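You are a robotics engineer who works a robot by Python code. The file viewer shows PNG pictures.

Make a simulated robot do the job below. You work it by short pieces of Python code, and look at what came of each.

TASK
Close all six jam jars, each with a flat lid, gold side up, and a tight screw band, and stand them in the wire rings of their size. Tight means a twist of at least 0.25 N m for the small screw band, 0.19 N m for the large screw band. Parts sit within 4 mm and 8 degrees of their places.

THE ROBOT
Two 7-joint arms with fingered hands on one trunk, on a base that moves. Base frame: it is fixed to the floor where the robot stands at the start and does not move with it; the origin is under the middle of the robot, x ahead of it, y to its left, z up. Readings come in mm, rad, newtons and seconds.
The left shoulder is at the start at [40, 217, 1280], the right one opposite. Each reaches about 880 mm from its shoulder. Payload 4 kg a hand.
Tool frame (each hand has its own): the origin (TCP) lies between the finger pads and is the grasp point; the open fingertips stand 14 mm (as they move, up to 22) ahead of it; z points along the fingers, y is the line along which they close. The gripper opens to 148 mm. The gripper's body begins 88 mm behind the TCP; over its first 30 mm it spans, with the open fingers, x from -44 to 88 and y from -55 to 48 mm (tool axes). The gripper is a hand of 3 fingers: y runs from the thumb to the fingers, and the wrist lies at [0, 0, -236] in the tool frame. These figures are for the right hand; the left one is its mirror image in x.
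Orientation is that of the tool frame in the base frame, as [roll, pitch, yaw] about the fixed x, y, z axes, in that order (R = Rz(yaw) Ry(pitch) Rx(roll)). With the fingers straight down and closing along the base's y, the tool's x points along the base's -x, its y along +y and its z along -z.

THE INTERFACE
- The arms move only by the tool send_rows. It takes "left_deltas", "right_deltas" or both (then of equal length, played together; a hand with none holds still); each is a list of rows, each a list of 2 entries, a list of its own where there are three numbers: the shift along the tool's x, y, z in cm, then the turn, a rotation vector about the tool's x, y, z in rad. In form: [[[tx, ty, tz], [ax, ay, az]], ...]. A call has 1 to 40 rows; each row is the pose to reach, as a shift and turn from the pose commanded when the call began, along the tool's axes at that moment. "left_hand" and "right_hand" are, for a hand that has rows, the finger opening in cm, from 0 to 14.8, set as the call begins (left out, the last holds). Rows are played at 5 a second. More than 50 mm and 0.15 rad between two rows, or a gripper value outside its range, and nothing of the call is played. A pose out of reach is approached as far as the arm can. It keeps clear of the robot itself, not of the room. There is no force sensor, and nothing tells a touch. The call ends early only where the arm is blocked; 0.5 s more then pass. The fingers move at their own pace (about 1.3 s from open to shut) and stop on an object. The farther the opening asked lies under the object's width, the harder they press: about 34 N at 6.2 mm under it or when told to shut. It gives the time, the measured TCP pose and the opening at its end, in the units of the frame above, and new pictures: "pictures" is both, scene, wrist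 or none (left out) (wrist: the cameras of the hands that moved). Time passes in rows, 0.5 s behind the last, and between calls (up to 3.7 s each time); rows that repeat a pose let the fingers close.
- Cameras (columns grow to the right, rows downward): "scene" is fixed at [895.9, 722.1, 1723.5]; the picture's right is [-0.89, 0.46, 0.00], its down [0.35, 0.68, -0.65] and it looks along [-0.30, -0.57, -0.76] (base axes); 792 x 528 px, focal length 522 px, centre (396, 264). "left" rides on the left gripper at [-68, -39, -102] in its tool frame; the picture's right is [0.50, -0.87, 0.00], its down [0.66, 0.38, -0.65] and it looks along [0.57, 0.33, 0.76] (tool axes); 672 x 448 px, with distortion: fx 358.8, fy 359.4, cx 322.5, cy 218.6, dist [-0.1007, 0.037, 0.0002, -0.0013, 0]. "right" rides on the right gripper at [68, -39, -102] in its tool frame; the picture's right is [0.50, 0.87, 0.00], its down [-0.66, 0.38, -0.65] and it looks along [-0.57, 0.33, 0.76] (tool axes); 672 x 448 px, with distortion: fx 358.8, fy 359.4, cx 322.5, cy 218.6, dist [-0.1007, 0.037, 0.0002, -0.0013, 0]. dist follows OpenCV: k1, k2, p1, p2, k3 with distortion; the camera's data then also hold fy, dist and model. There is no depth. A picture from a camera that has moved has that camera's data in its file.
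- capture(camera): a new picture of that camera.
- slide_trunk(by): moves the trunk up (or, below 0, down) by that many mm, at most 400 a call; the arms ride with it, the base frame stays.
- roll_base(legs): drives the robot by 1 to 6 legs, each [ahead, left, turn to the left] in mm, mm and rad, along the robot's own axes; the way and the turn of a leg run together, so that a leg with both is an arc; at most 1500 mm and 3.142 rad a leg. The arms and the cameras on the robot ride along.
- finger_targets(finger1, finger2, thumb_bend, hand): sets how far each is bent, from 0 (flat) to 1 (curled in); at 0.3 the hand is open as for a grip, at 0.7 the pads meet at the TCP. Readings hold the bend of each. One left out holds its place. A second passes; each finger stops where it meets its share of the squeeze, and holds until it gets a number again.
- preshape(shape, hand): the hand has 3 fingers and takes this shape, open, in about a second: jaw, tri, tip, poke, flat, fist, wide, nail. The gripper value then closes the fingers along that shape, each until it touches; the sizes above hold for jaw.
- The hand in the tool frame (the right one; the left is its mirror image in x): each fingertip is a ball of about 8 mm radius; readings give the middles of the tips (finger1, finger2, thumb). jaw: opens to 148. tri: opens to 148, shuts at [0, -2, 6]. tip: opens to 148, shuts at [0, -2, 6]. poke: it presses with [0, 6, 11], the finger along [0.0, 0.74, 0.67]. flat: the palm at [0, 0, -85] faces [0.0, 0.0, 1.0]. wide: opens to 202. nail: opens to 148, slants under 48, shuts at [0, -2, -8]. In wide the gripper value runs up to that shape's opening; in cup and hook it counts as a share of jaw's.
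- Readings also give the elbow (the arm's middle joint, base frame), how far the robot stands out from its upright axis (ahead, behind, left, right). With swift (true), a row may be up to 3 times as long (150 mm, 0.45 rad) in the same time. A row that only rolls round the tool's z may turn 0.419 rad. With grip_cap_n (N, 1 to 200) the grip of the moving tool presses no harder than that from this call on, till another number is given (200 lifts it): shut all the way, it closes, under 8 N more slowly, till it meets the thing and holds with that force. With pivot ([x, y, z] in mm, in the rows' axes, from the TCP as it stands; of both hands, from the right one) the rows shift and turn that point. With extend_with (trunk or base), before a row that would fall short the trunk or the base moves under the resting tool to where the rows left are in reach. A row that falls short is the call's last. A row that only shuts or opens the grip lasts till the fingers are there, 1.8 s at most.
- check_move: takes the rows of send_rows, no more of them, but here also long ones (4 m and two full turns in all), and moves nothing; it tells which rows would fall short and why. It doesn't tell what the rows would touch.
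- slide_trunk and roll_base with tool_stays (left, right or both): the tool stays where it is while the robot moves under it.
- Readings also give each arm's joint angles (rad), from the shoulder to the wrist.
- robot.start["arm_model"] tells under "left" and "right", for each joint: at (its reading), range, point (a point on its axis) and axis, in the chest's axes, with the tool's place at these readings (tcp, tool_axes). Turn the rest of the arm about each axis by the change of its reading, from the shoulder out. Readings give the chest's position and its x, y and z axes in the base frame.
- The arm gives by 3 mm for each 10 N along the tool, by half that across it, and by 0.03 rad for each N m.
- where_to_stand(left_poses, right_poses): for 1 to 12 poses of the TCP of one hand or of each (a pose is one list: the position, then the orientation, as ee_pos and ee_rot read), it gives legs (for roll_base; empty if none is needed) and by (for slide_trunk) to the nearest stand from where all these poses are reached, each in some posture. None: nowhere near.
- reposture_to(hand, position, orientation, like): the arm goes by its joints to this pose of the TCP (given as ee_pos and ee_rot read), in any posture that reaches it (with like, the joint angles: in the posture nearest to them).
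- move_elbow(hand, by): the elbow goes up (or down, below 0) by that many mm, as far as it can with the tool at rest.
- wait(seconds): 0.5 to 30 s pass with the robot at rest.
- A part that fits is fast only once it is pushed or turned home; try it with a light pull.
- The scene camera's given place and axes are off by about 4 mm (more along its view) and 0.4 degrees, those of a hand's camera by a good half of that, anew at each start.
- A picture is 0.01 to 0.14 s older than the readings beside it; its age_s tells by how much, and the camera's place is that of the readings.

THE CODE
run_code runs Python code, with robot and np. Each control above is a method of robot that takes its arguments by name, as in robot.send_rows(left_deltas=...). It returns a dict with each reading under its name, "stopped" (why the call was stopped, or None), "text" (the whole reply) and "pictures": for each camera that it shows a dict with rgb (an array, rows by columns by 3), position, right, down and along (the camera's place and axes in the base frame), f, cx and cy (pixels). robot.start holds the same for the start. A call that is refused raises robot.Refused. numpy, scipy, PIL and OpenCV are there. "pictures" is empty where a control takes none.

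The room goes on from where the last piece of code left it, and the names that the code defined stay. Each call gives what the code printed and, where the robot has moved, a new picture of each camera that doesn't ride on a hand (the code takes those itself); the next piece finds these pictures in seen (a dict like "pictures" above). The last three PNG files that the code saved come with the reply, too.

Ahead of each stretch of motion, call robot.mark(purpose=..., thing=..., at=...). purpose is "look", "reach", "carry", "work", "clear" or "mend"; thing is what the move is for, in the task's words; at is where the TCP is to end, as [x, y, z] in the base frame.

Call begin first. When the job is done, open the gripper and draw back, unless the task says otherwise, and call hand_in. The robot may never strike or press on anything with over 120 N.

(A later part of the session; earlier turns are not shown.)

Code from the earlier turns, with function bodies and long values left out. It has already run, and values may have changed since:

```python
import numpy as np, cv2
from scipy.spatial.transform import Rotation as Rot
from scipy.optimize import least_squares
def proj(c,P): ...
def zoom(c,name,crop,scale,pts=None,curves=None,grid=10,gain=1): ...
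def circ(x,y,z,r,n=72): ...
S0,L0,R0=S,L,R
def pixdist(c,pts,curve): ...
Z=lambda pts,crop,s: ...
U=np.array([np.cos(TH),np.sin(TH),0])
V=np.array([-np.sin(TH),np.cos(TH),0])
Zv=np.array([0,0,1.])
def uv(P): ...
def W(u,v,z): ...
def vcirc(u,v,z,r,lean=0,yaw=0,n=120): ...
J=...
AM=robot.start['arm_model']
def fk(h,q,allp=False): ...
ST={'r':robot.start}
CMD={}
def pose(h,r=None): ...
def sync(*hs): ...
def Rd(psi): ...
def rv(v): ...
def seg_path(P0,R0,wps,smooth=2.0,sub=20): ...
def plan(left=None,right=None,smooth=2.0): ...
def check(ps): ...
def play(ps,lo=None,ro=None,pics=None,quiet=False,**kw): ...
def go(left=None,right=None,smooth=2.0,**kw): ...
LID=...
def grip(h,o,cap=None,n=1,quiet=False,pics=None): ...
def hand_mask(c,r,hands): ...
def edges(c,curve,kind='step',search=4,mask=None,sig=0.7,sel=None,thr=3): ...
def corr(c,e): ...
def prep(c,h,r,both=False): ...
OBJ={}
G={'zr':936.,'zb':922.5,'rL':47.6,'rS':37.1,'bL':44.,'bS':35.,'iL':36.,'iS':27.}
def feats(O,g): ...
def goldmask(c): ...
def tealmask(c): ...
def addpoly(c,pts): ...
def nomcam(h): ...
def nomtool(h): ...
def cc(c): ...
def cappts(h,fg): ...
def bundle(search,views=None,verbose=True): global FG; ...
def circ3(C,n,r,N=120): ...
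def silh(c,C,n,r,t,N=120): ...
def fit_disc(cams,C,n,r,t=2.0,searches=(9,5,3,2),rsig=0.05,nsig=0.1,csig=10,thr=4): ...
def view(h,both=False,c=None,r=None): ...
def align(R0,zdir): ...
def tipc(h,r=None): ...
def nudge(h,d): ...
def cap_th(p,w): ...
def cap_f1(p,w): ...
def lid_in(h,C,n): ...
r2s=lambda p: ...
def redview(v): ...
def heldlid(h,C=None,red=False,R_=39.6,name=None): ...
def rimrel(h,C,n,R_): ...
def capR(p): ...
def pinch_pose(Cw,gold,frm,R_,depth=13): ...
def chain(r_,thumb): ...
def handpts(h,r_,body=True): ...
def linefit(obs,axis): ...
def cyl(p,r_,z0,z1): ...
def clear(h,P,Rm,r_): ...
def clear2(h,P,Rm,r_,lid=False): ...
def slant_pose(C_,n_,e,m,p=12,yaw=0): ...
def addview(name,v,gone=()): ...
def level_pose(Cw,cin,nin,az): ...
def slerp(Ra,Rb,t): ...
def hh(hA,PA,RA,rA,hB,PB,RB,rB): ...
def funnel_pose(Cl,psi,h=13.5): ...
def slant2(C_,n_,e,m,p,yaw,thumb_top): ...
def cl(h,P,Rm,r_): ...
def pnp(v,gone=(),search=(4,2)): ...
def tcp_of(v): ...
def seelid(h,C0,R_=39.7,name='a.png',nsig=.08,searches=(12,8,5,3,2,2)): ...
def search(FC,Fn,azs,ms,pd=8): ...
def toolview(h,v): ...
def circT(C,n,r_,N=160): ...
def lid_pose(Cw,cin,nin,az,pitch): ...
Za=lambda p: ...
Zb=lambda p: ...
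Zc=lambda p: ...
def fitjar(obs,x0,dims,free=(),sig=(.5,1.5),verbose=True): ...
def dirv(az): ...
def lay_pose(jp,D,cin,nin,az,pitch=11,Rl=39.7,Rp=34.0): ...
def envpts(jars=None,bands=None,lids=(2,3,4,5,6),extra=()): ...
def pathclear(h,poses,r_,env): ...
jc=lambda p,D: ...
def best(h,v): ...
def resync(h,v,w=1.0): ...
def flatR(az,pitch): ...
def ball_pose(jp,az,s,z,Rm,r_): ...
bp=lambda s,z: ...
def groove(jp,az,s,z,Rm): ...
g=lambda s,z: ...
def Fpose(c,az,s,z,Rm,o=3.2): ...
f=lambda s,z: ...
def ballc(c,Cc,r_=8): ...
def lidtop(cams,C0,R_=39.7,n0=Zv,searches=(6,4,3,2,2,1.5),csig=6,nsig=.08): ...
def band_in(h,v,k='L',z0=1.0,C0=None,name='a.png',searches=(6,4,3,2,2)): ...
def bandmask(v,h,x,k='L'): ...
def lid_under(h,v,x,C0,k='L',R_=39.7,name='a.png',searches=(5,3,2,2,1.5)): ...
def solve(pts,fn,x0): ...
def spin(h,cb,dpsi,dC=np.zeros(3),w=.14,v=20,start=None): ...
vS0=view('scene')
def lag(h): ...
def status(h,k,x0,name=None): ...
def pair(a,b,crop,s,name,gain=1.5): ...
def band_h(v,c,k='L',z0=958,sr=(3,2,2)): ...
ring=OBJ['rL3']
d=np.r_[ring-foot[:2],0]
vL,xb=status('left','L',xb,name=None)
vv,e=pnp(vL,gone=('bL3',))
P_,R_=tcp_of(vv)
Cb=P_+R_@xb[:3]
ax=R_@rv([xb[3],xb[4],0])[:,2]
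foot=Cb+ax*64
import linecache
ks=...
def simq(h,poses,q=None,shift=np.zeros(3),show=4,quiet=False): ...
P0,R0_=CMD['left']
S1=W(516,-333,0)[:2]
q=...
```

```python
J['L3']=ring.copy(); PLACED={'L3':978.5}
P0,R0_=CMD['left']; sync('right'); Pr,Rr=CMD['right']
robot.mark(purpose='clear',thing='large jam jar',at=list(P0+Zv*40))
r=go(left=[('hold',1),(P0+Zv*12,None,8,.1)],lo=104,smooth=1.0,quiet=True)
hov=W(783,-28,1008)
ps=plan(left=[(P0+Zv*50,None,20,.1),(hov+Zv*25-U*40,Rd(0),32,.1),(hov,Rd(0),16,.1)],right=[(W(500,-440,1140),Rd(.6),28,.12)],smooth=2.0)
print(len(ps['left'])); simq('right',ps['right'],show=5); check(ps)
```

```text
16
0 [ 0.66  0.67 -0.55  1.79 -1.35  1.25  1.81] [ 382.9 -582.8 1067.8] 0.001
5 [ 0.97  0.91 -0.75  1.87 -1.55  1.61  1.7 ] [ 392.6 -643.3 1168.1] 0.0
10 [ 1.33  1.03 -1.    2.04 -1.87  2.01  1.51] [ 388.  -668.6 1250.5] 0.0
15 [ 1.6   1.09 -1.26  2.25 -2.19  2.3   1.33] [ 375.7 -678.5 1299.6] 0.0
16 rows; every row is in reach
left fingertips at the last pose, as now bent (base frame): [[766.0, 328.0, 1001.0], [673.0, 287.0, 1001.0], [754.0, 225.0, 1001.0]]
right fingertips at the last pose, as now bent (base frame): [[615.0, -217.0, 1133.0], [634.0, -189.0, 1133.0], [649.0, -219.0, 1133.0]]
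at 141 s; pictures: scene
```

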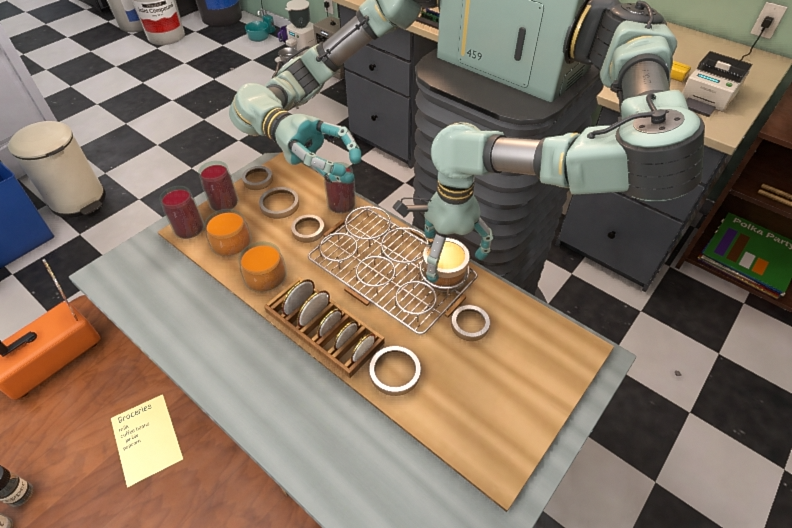

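```python
ps=plan(left=[(P0+Zv*50,None,20,.1),(hov+Zv*25-U*40,Rd(0),32,.1),(hov,Rd(0),16,.1)],right=[(W(520,-445,1085),Rd(.6),28,.12)],smooth=2.0)
env=envpts(jars=['S1','S2','S3','L1','L2'],bands=['L1','L2','S1','S2','S3'])
print(pathclear('right',ps['right'],20,env),pathclear('left',ps['left'],60,env))
robot.mark(purpose='reach',thing='small flat lid',at=list(W(783,-28,965)))
r=play(ps)
vL=view('left','teal'); vR=view('right','teal')
zoom(vL,'a.png',(0,0,672,448),2,grid=0,curves=[vcirc(783,LID[k][1]+1.5,LID[k][2]+.5,LID[k][3]) for k in (4,5,6)])
zoom(vR,'b.png',(0,0,672,448),2,grid=0)
```

```text
(75.2, 9, 53, [541.0, -358.0, 1009.0]) (26.1, 13, 53, [783.0, -72.0, 972.0])
t 145.7 stopped None chest z 1284.6
  left uvz [ 782.9  -28.2 1006.8] z-axis [-0.002  0.002 -1.   ] psi 0.002 open 100.7  err(uvz) [-0.1 -0.2 -1.2] rot(tool) [-0.0016  0.002  -0.0016]
     q [1.648, 0.199, -1.958, 0.89, -1.744, 1.592, -1.403] elbow [ 540.4  110.2 1302.4] tips [[-51.0, 30.5, 5.7], [51.1, 29.0, 6.1], [0.4, -60.3, 5.7]]
  right uvz [ 520.2 -442.6 1082.6] z-axis [ 0.001  0.004 -1.   ] psi 0.598 open 23.0  err(uvz) [ 0.2  2.4 -2.4] rot(tool) [-0.0026 -0.003   0.0024]
     q [1.447, 1.094, -1.278, 2.236, -2.264, 2.169, 1.36] elbow [ 377.6 -677.9 1270.4] tips [[16.8, 10.5, 6.7], [-17.0, 8.9, 5.9], [0.4, -19.9, 6.2]]
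at 146 s; pictures: scene, a.png, b.png
```

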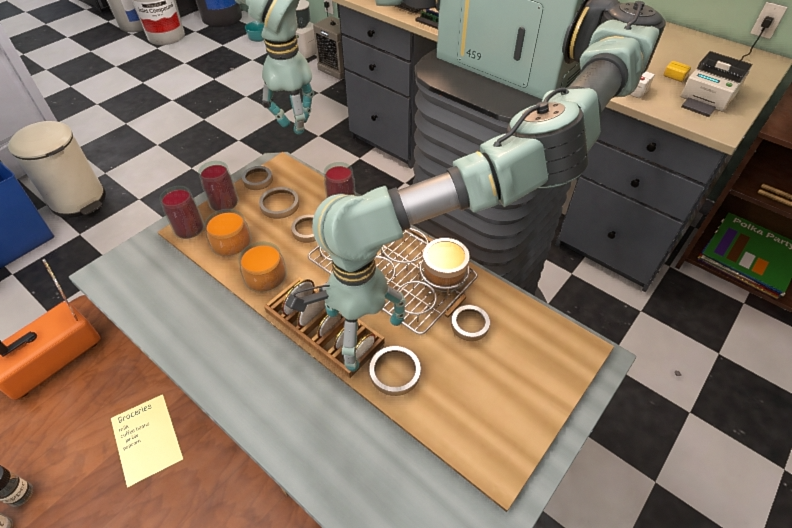

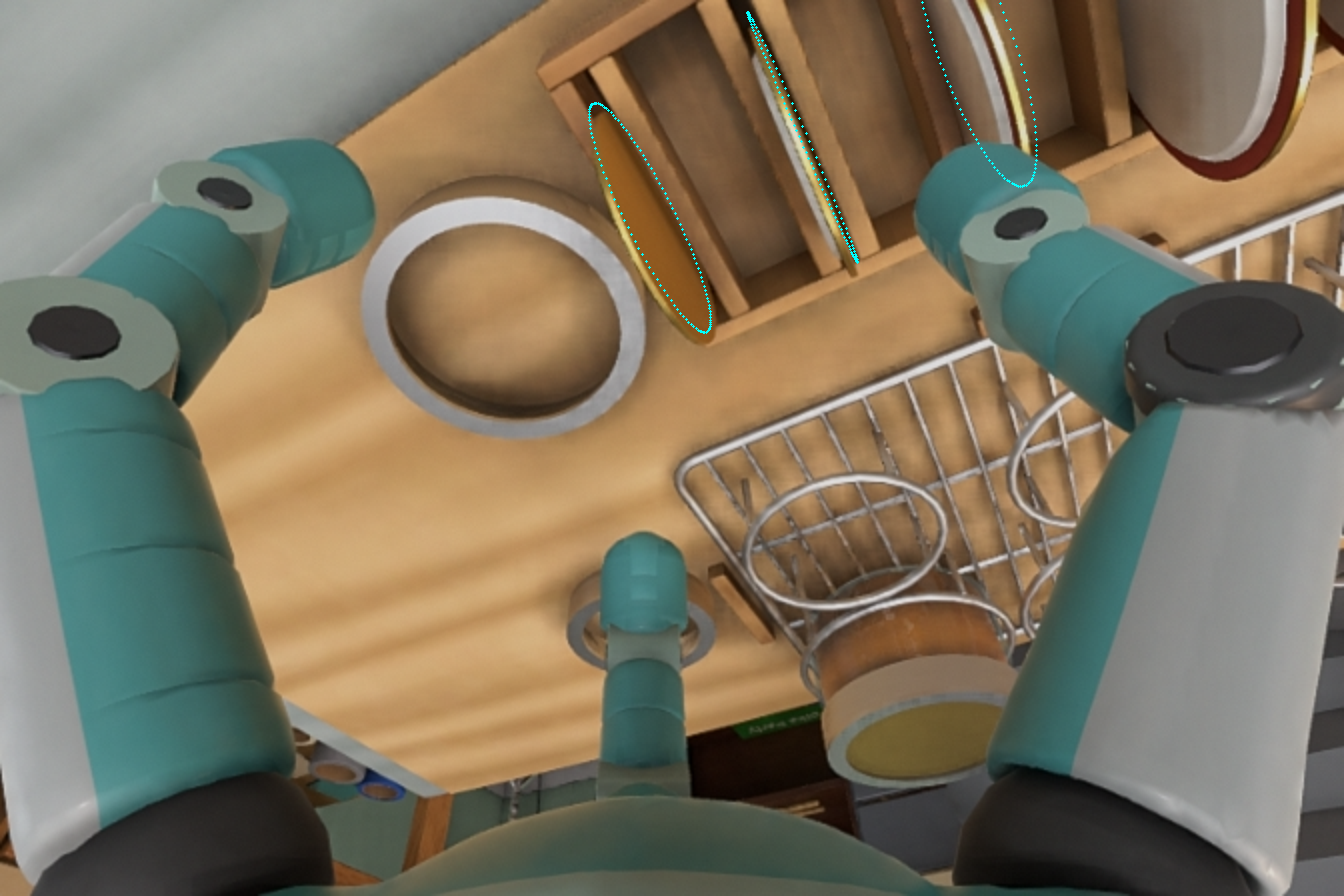

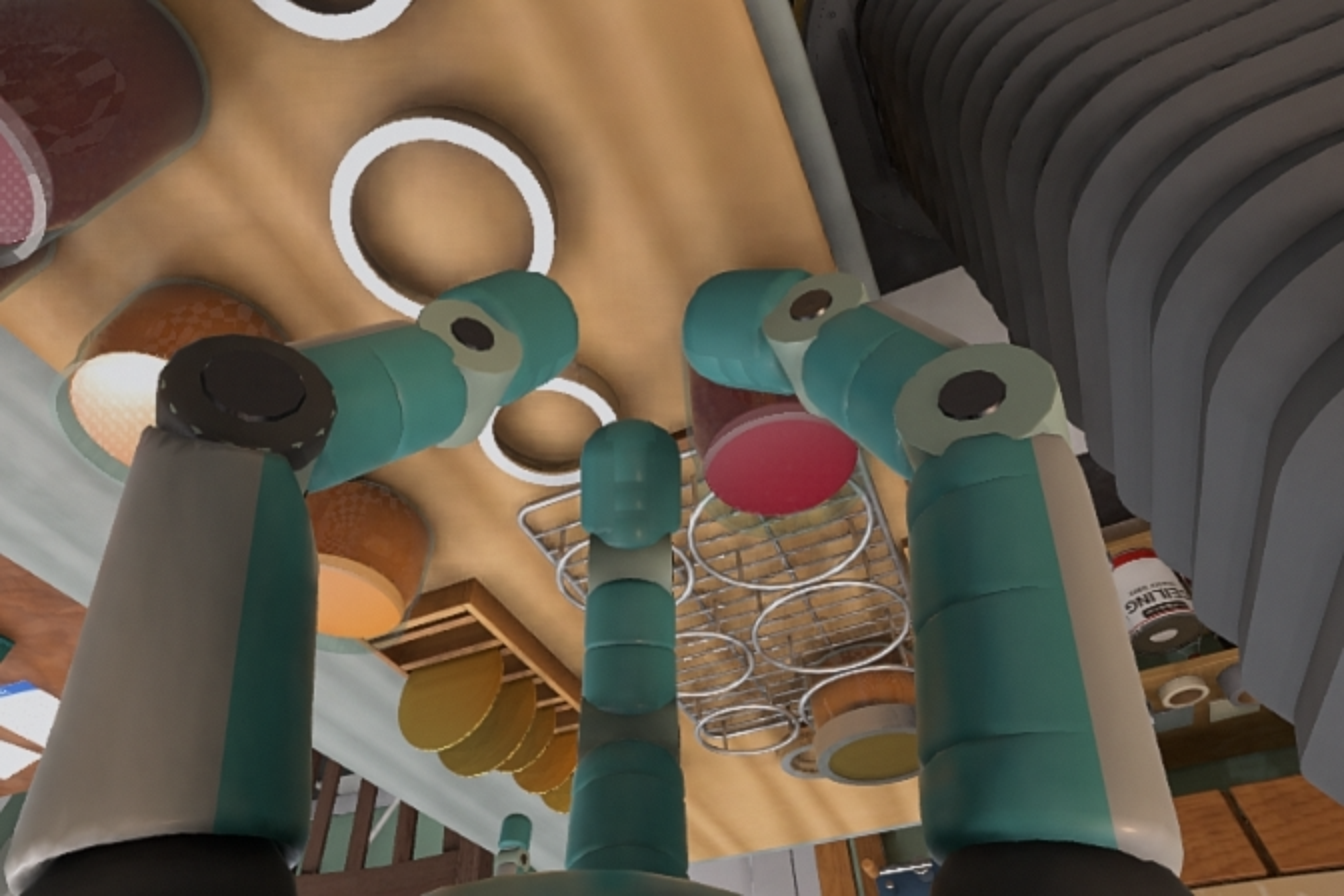

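```python
vv,e=pnp(vL,gone=('bL3',)); print(np.round(e,1),uv(tcp_of(vv)[0]),uv(tcp_of(vL)[0]))
RL={}
for k,R_ in ((6,30.5),(5,30.5),(4,30.5)):
    C0=W(780.5,LID[k][1]+1.5,941)
    vv2=dict(vv)
    C,n,rr,st=fit_disc([vv,vS0] if k==6 else [vS0],C0,-V,R_,t=1.8,rsig=.3 if k==6 else .01,searches=(4,3,2,2,1.5) if k==6 else (2,1.5),nsig=.03,csig=3); print(k,uv(C),uv(n*100),round(rr,1),st); RL[k]=(C,n,rr)
C,n,rr=RL[6]
zoom(vv,'a.png',(270,0,450,190),6,grid=0,curves=[silh(vv,C,n,rr,1.8,60)],gain=1.2)
zoom(vS0,'b.png',(275,270,385,380),10,grid=0,curves=[silh(vS0,*RL[k],1.8,40) for k in RL])
```

```text
[-0.3  0.5  0.6 -0.9  1.7 -1.3] [ 782.6  -27.9 1006.4] [ 783.3  -28.5 1006.5]
6 [779.4 -30.1 940.7] [   1.3 -100.    -1.8] 30.6 [(92, 0.43), (90, 0.21)]
5 [778.9 -70.4 941.4] [  -0.2 -100.     0.6] 30.5 [(89, 0.13)]
4 [ 778.8 -110.5  941.8] [  -0.5 -100.     1.5] 30.5 [(91, 0.11)]
at 146 s; pictures: a.png, b.png
```

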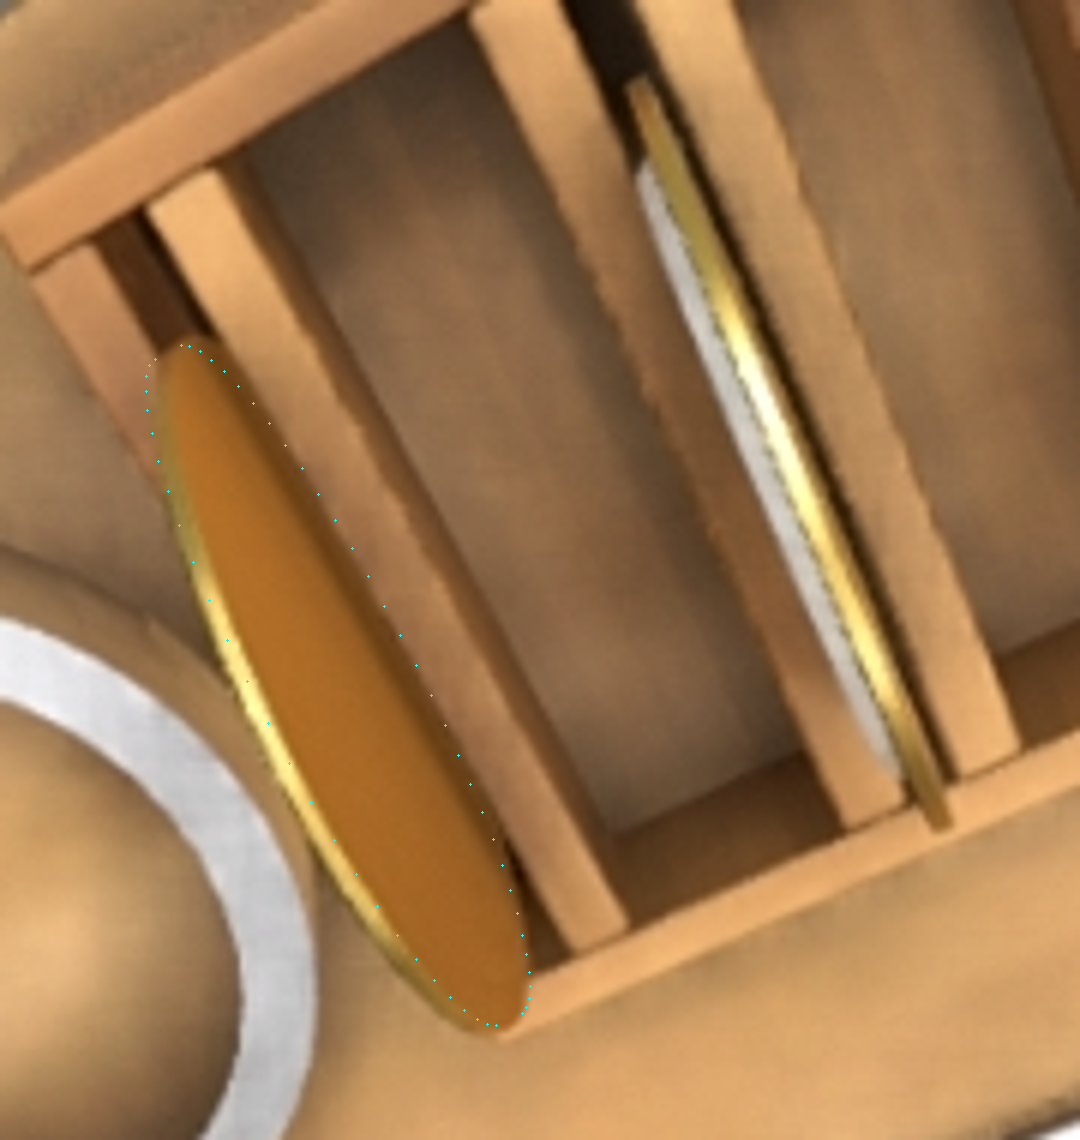

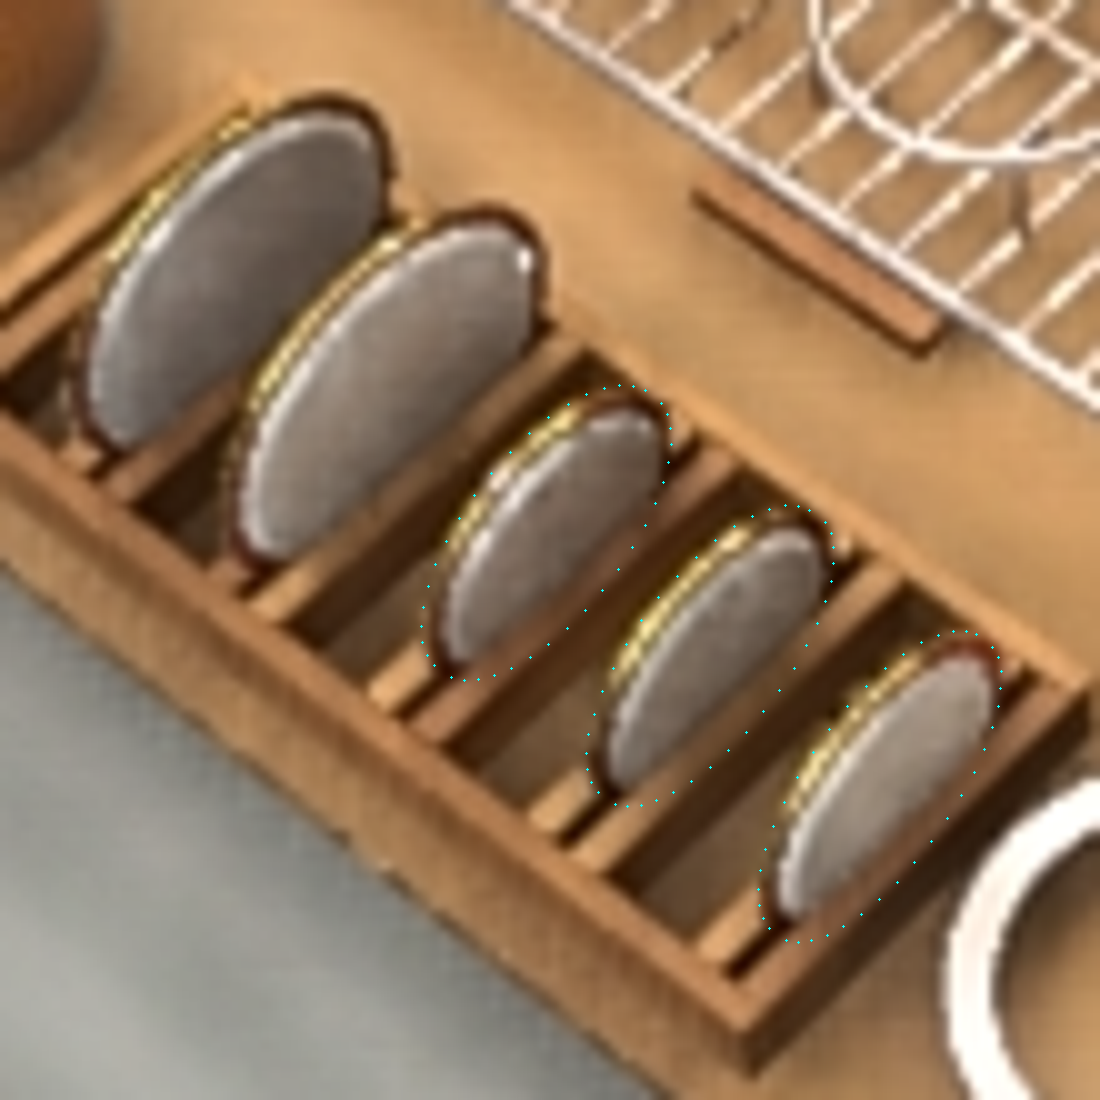

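```python
crop=(270,0)
p6=Z([(185,338),(160,380),(160,450),(195,590),(250,730),(320,860),(400,980),(460,1025),(495,1035),(522,1010),(528,960),(510,870)],crop,6)
s6=Z([(965,632),(1000,665),(1000,700),(915,648),(860,695),(810,750),(775,840),(765,900),(785,935)],(275,270),10)
def f(x): 
    n=-V+x[3]*U+x[4]*Zv
    return np.r_[pixdist(vv,p6,silh(vv,x[:3],n,x[5],1.8,180))/.4,pixdist(vS0,s6,silh(vS0,x[:3],n,x[5],1.8,180))/.4,x[3:5]/.02,(x[5]-30.5)/.4]
s=least_squares(f,np.r_[C,0,0,30.5]); print(uv(s.x[:3]),np.round(s.x[3:],3),np.round(np.sqrt(np.mean(s.fun**2))*.4,2))
Cl=s.x[:3]; lu,lv,lz=uv(Cl)
off=CMD['left'][0]-(tcp_of(vv)[0]*.6+pose('left')[0]*.4); print(uv(off))
Pp=W(lu,lv+3.5,lz+s.x[5]-6.5)+off
ps=plan(left=[('hold',1),(Pp+Zv*30,Rd(0),6,.1),(Pp,Rd(0),8,.1)],smooth=1.5)
print(uv(Pp),len(ps['left']))
r=play(ps,lo=28)
vL=view('left','teal'); zoom(vL,'a.png',(170,0,520,330),3.5,grid=0,curves=[silh(vL,Cl,-V,30.5,1.8,60)])
```

```text
[779.4 -30.6 941.5] [-7.0000e-03  4.5000e-02  3.0676e+01] 0.5
[0.3 0.  1.4]
[779.7 -27.1 967.1] 9
t 149.1 stopped None chest z 1284.6
  left uvz [778.8 -28.7 966.9] z-axis [-0.005  0.002 -1.   ] psi 0.005 open 28.2  err(uvz) [-0.9 -1.6 -0.2] rot(tool) [-0.0016  0.005  -0.0046]
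     q [1.58, 0.197, -1.958, 0.881, -1.758, 1.524, -1.37] elbow [ 542.4  112.7 1276. ] tips [[-18.3, 11.3, 5.5], [19.6, 11.6, 5.9], [-0.8, -21.9, 5.9]]
at 149 s; pictures: scene, a.png
```

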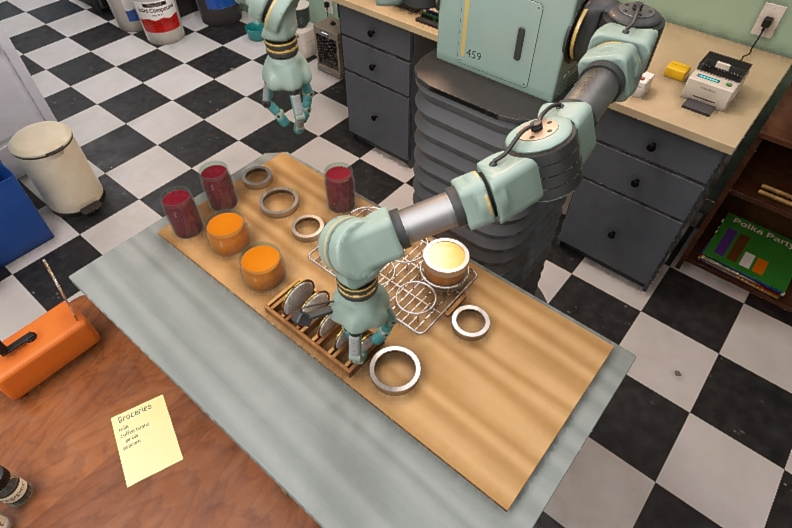

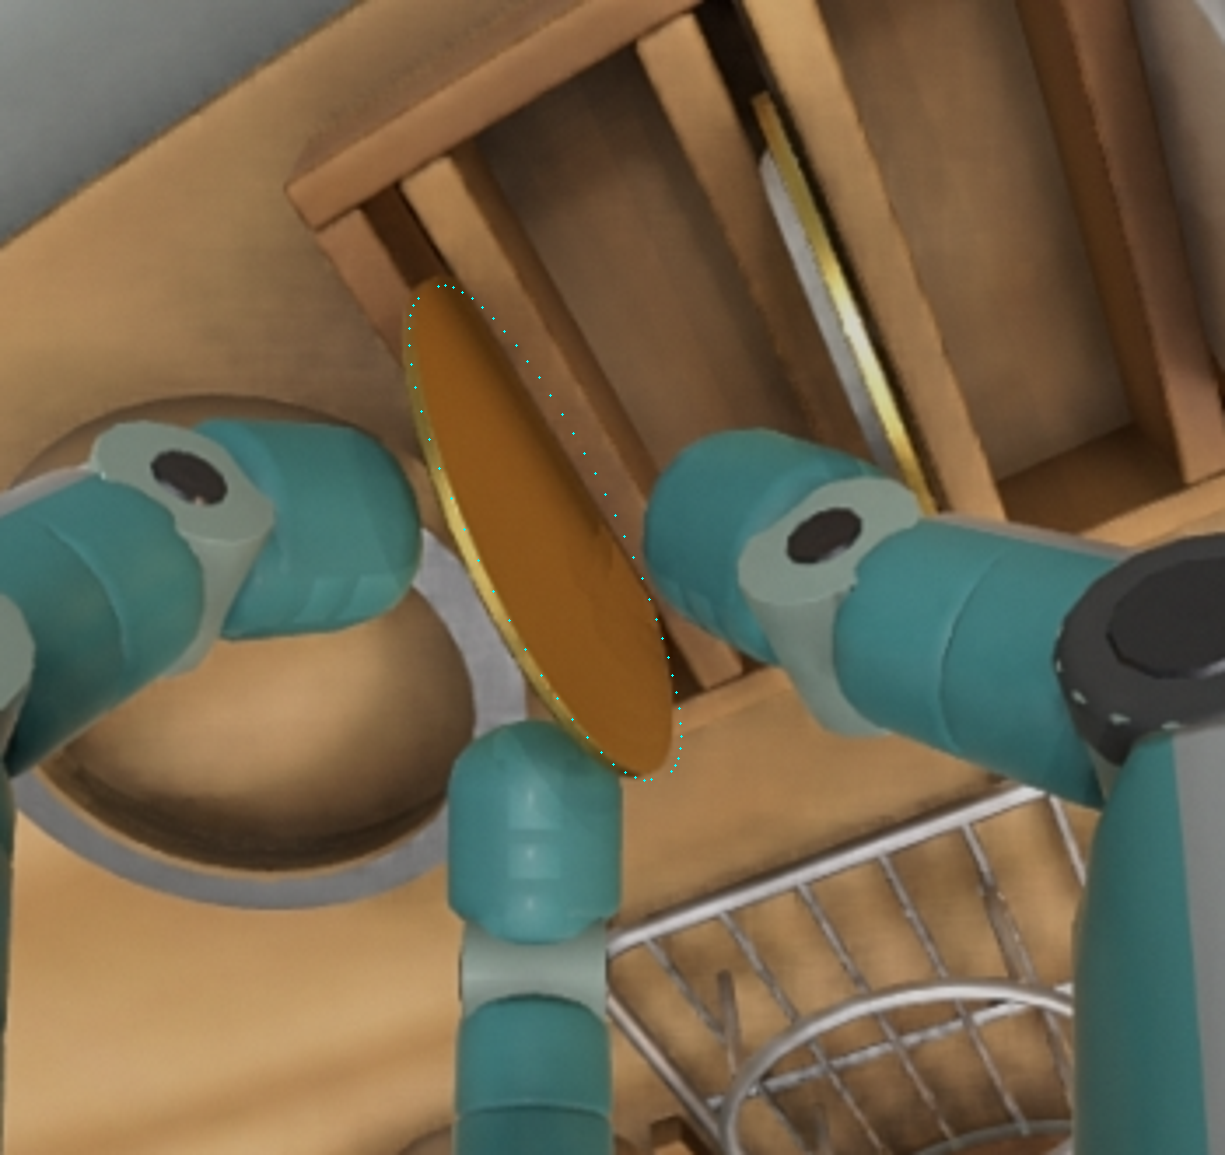

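```python
r=grip('left',0,15,n=1)
P0=CMD['left'][0]
robot.mark(purpose='carry',thing='small flat lid',at=list(W(516,-295,1012)))
r=go(left=[(P0+Zv*22+V*.8,None,8,.1),(P0+Zv*85,None,18,.1)],smooth=1.5)
vL=view('left','teal'); tv=toolview('left',vL)
def lid_tool(h,v,R_,c0,name='a.png',searches=(8,5,3,2,2,1.5)):
    """gold face of the pinched lid in the tool frame: returns mid-plane centre and normal"""
    tv=toolview(h,v); n0=np.array([0,-1,.03]); n0/=np.linalg.norm(n0); a=np.linspace(0,2*np.pi,150,endpoint=False)
    def fr(x):
        n=n0+[x[3],0,x[4]]; n/=np.linalg.norm(n); e1=np.cross(n,[0,0,1.]);e1/=np.linalg.norm(e1); return n,e1,np.cross(n,e1)
    def cur(x):
        n,e1,e2=fr(x); rad=np.outer(np.cos(a),e1)+np.outer(np.sin(a),e2); X=x[:3]+R_*rad
        side=(rad*(tv['position']-X)).sum(1)>0
        return X+np.where(side,-.9,.9)[:,None]*n, side
    x=np.r_[c0,0,0];xi=x.copy()
    for sr in searches:
        X,side=cur(x); i,p,nn=edges(tv,X,'step',sr,tv['mask'],thr=4)
        def f(x):
            e=((proj(tv,cur(x)[0][i])-p)*nn).sum(1)/(.15*sr)
            return np.r_[np.sign(e)*np.sqrt(np.log1p(e*e))*.5,x[3:]/.05,(x[:3]-xi[:3])/[4,1,4]]
        x=least_squares(f,x).x
    n=fr(x)[0]; e=((proj(tv,cur(x)[0][i])-p)*nn).sum(1)
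    print('lid in tool',np.round(x[:3],1),np.round(n,3),len(i),round(float(np.median(abs(e))),2))
    if name: zoom(tv,name,(200,0,460,280),4.5,grid=0,curves=[cur(x)[0][::2]])
    return x[:3],n
cin,nin=lid_tool('left',vL,30.6,np.array([-.5,-3.4,25.5]))
```

```text
t 150.9 stopped None chest z 1284.6
  left uvz [778.6 -29.1 966.8] z-axis [-0.002  0.    -1.   ] psi 0.003 open 6.7  err(uvz) [-1.1 -2.  -0.3] rot(tool) [-0.0004  0.002  -0.0026]
     q [1.578, 0.197, -1.957, 0.883, -1.758, 1.524, -1.37] elbow [ 542.4  112.7 1276. ] tips [[-5.4, 4.9, 4.1], [6.1, 4.8, 4.4], [0.2, -9.8, 5.1]]
t 152.9 stopped None chest z 1284.6
  left uvz [ 778.5  -27.3 1051. ] z-axis [-0.003  0.002 -1.   ] psi 0.006 open 6.2  err(uvz) [-1.2 -0.2 -1.1] rot(tool) [-0.0016  0.003  -0.0056]
     q [1.731, 0.222, -1.962, 0.946, -1.73, 1.653, -1.407] elbow [ 538.3  121.2 1333.7] tips [[-6.4, 4.9, 4.5], [5.3, 4.1, 4.8], [-0.5, -10.2, 5.6]]
lid in tool [-5.9 -4.3 23.7] [ 0.009 -1.     0.021] 79 0.09
at 153 s; pictures: scene, a.png
```

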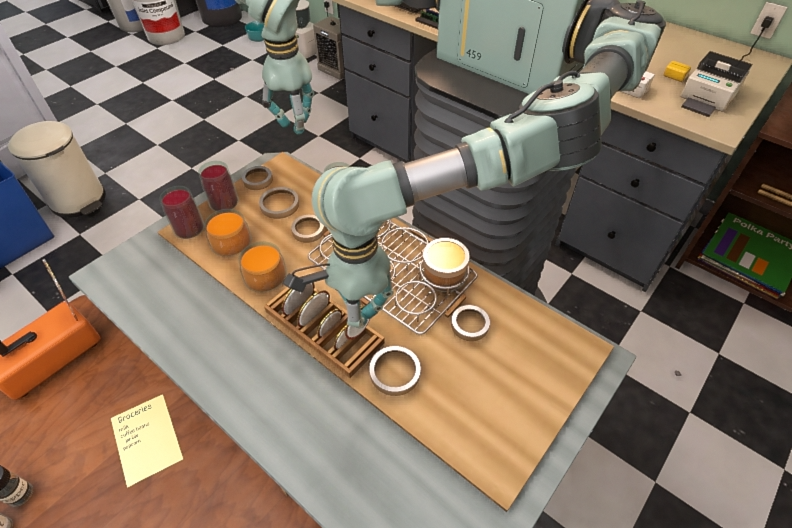

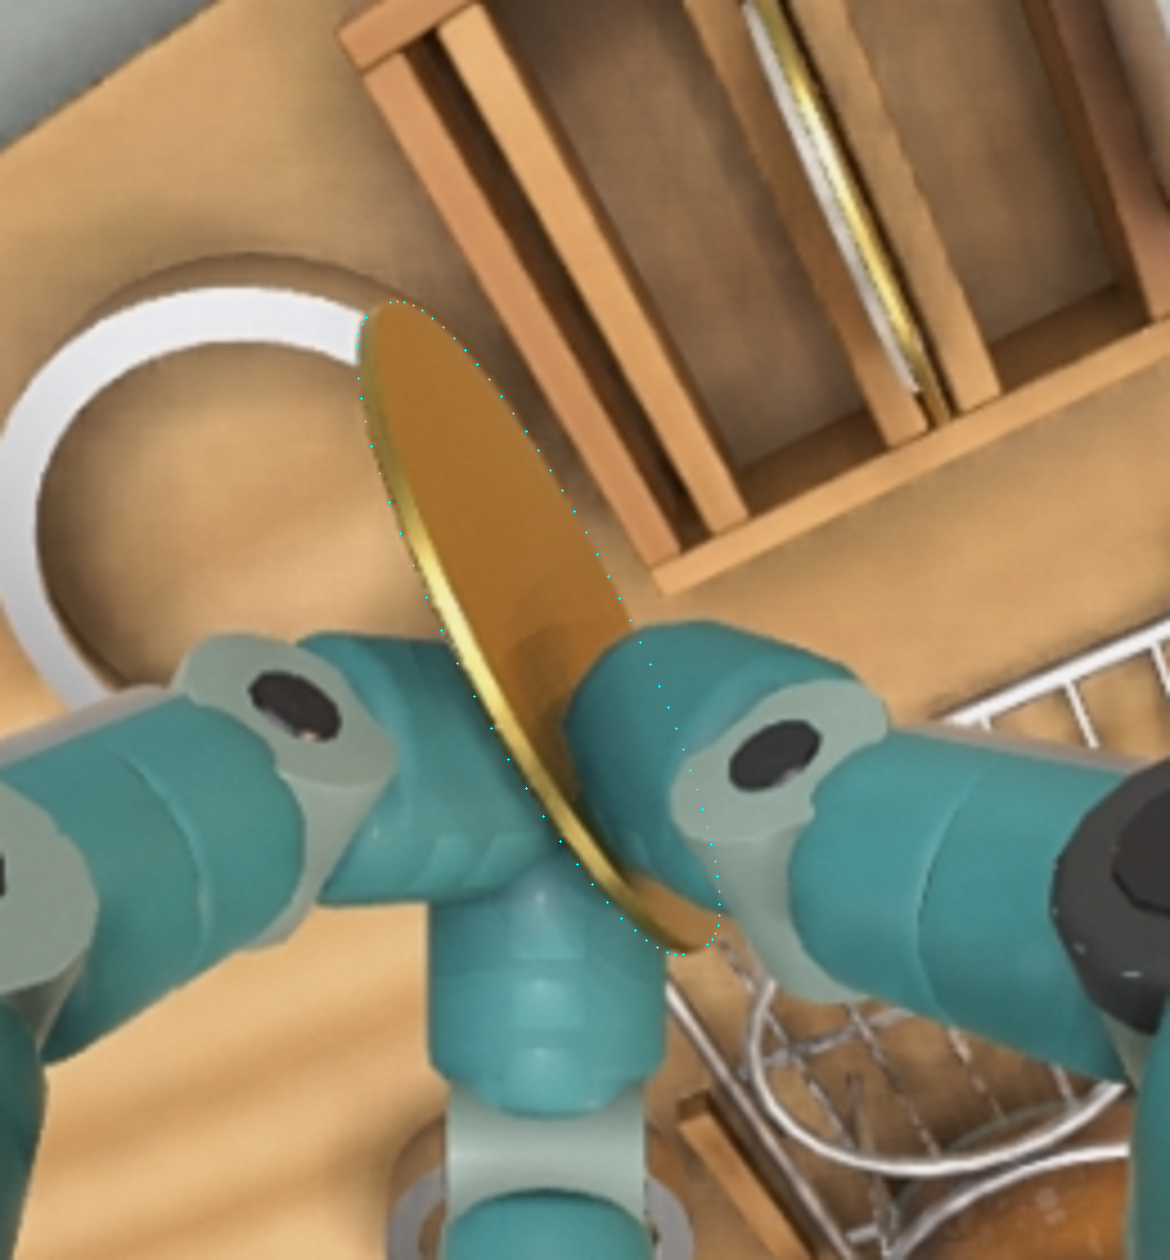

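```python
vS1=view('scene'); vR=view('right','teal')
zoom(vS0,'a.png',(150,150,370,250),7,grid=0,gain=1.15)
zoom(vR,'b.png',(330,170,450,280),10,grid=0,gain=1.5)
zoom(vR,'c.png',(0,0,130,160),7,grid=0,gain=1.5)
```

```text
at 153 s; pictures: a.png, b.png, c.png
```

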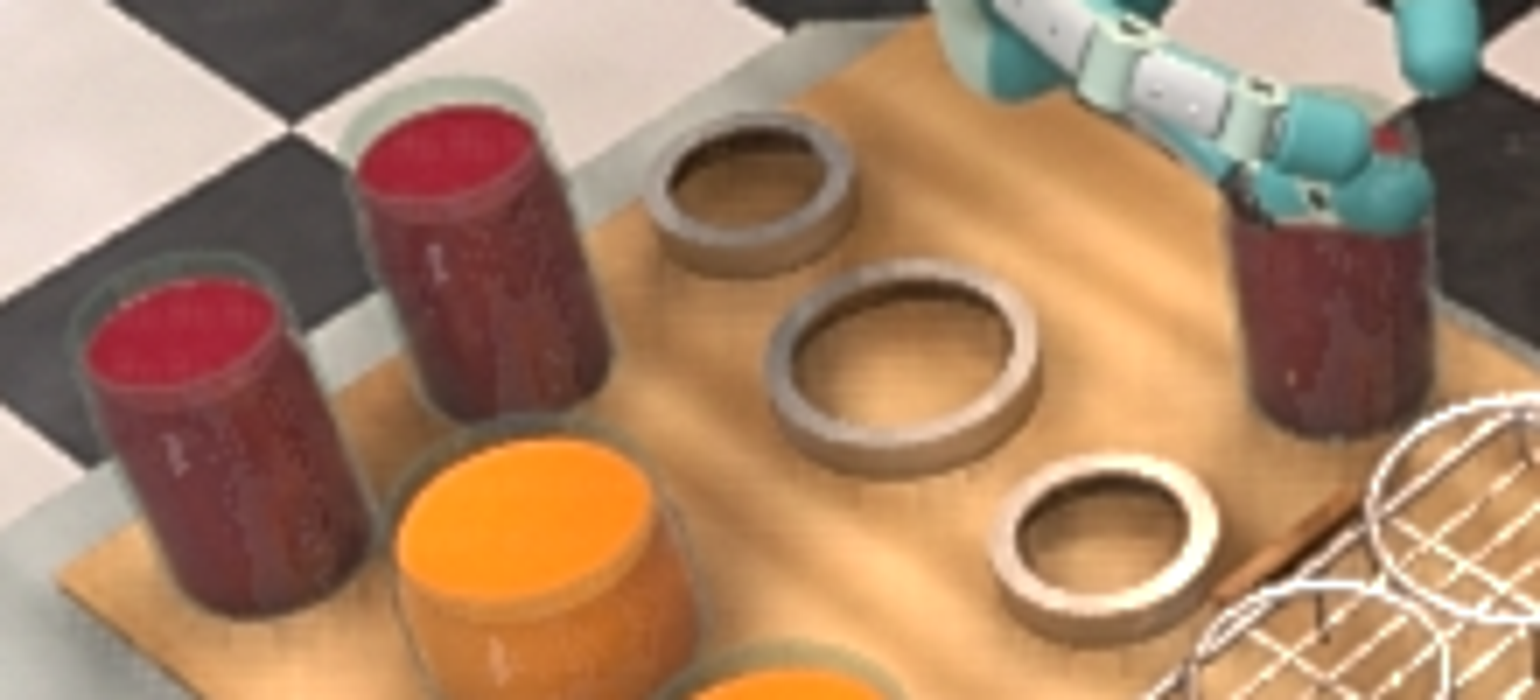

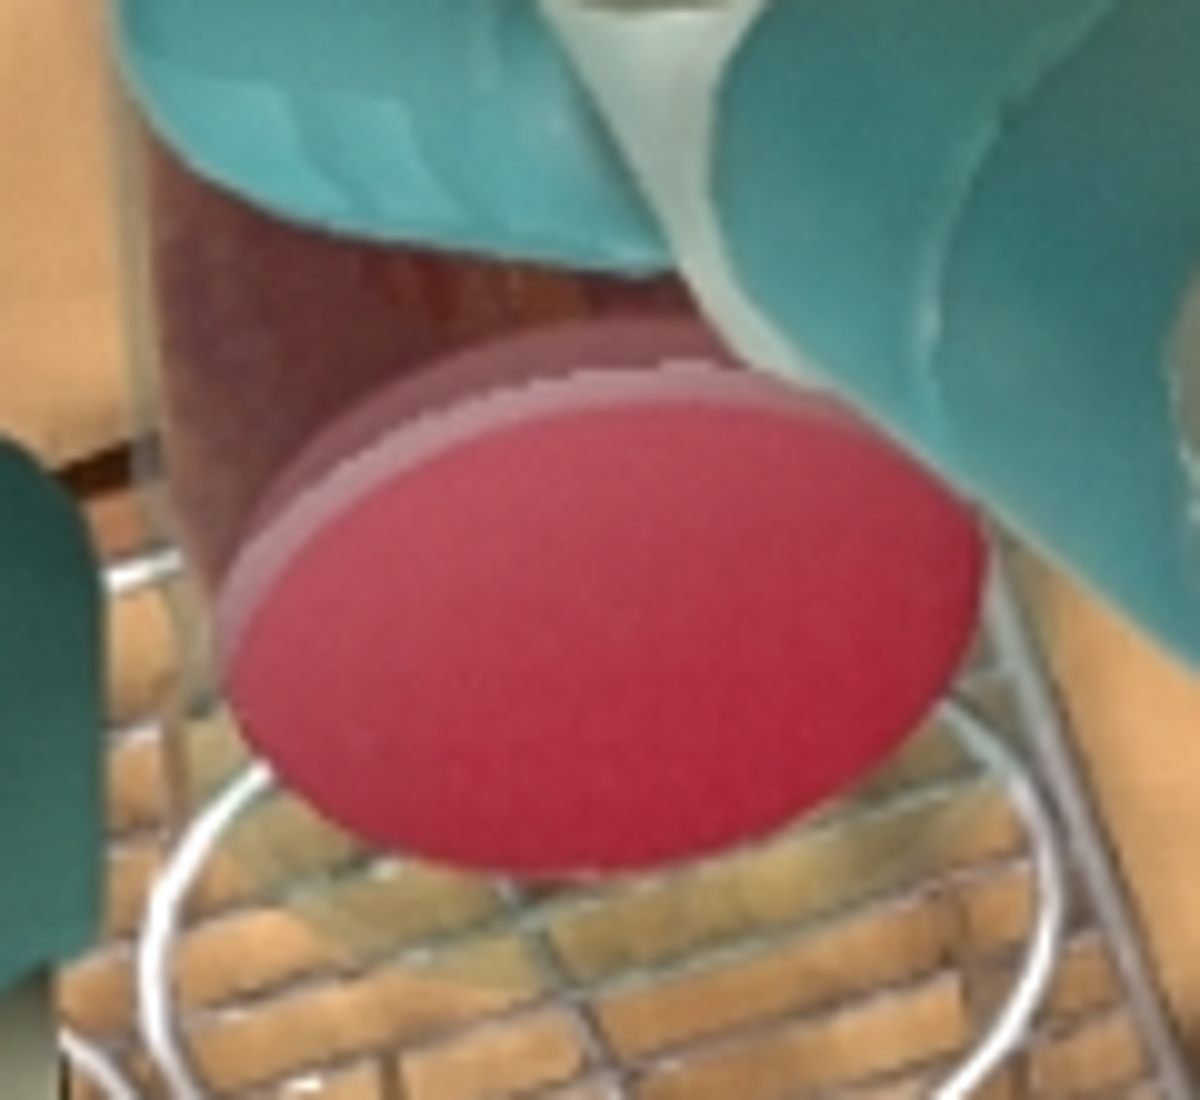

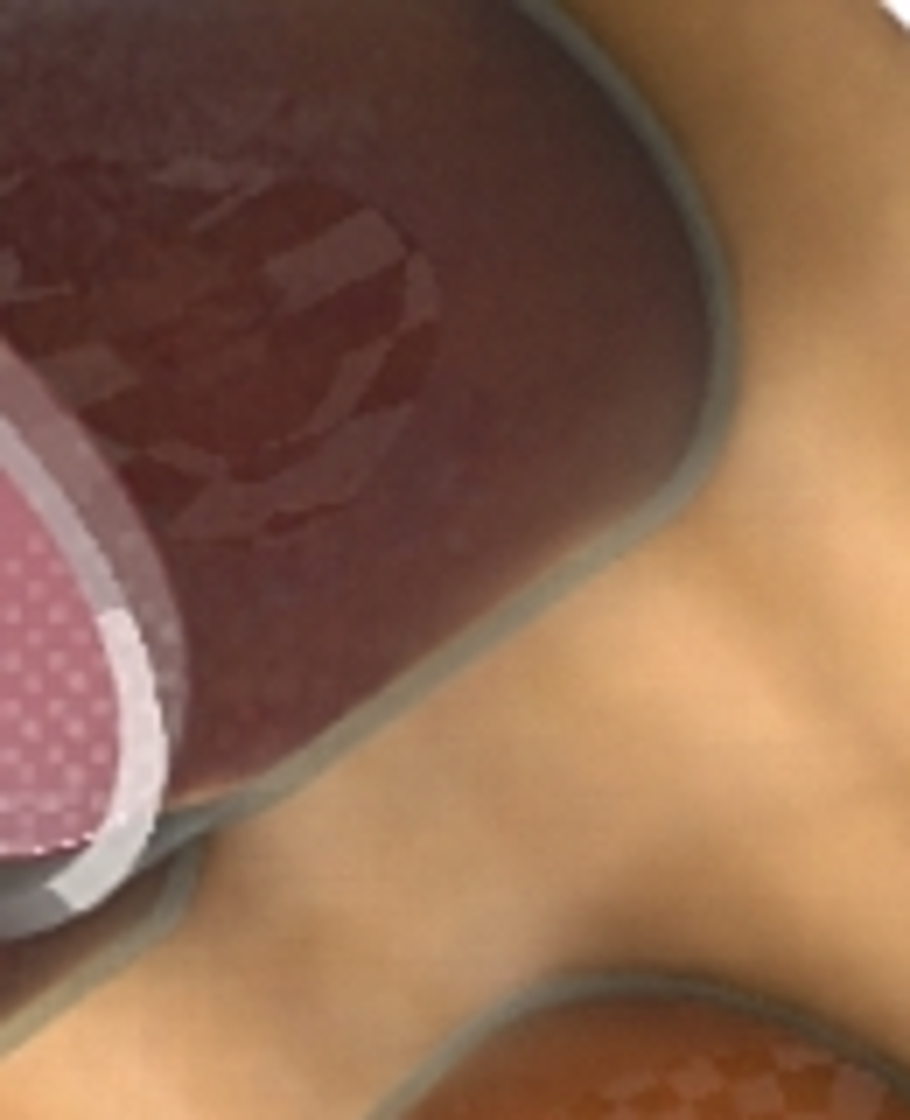

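```python
vRp,e=pnp(vR,gone=('bL3','rL3')); print(np.round(e,1))
crop=(330,170)
jj=Z([(225,690),(270,775),(340,830),(450,868),(570,878),(700,865),(820,815),(920,730),(975,620),(985,545),(260,520),(340,420),(450,355),(560,322),(660,315)],crop,10)
oo=Z([(340,465),(430,415),(540,380),(660,362),(750,368),(185,760),(230,850),(330,935),(450,980),(570,992),(700,985),(830,935),(950,850),(1030,730)],crop,10)
ii=Z([(300,555),(400,472),(500,428),(600,407),(700,402),(800,415),(890,450)],crop,10)
DS={'z':1005.,'zj':996.,'zb':909,'ro':30.6,'ri':27.4,'rj':27.3,'rb':32.}
p,d=fitjar([(vRp,'j',jj),(vRp,'o',oo),(vRp,'i',ii)],W(516,-333,0)[:2],DS,free=('z','zj','ri'))
S0c=dict(S0); S0c['h']='scene'; S0c=cc(S0c)
zoom(S0c,'a.png',(315,150,370,220),16,grid=0,gain=1.2,curves=[circ(*p,d['z'],d['ro'],40),circ(*p,d['zj'],d['rj'],40),circ(*p,909,32,40)])
zoom(S0c,'b.png',(315,150,370,220),16,grid=0,gain=1.2)
zoom(vRp,'c.png',(330,170,450,280),10,grid=0,gain=1.5,curves=jc(p,d)+[circ(*p,d['z'],d['ri'])])
```

```text
[ 0.7 -0.1 -0.3  0.2  2.5 -0.7]
[ 515.9 -335.3] {'z': 1007.0, 'zj': 998.6, 'ri': 27.4} rms px 0.36 [[0.0, 0.0, 0.0]]
at 153 s; pictures: a.png, b.png, c.png
```

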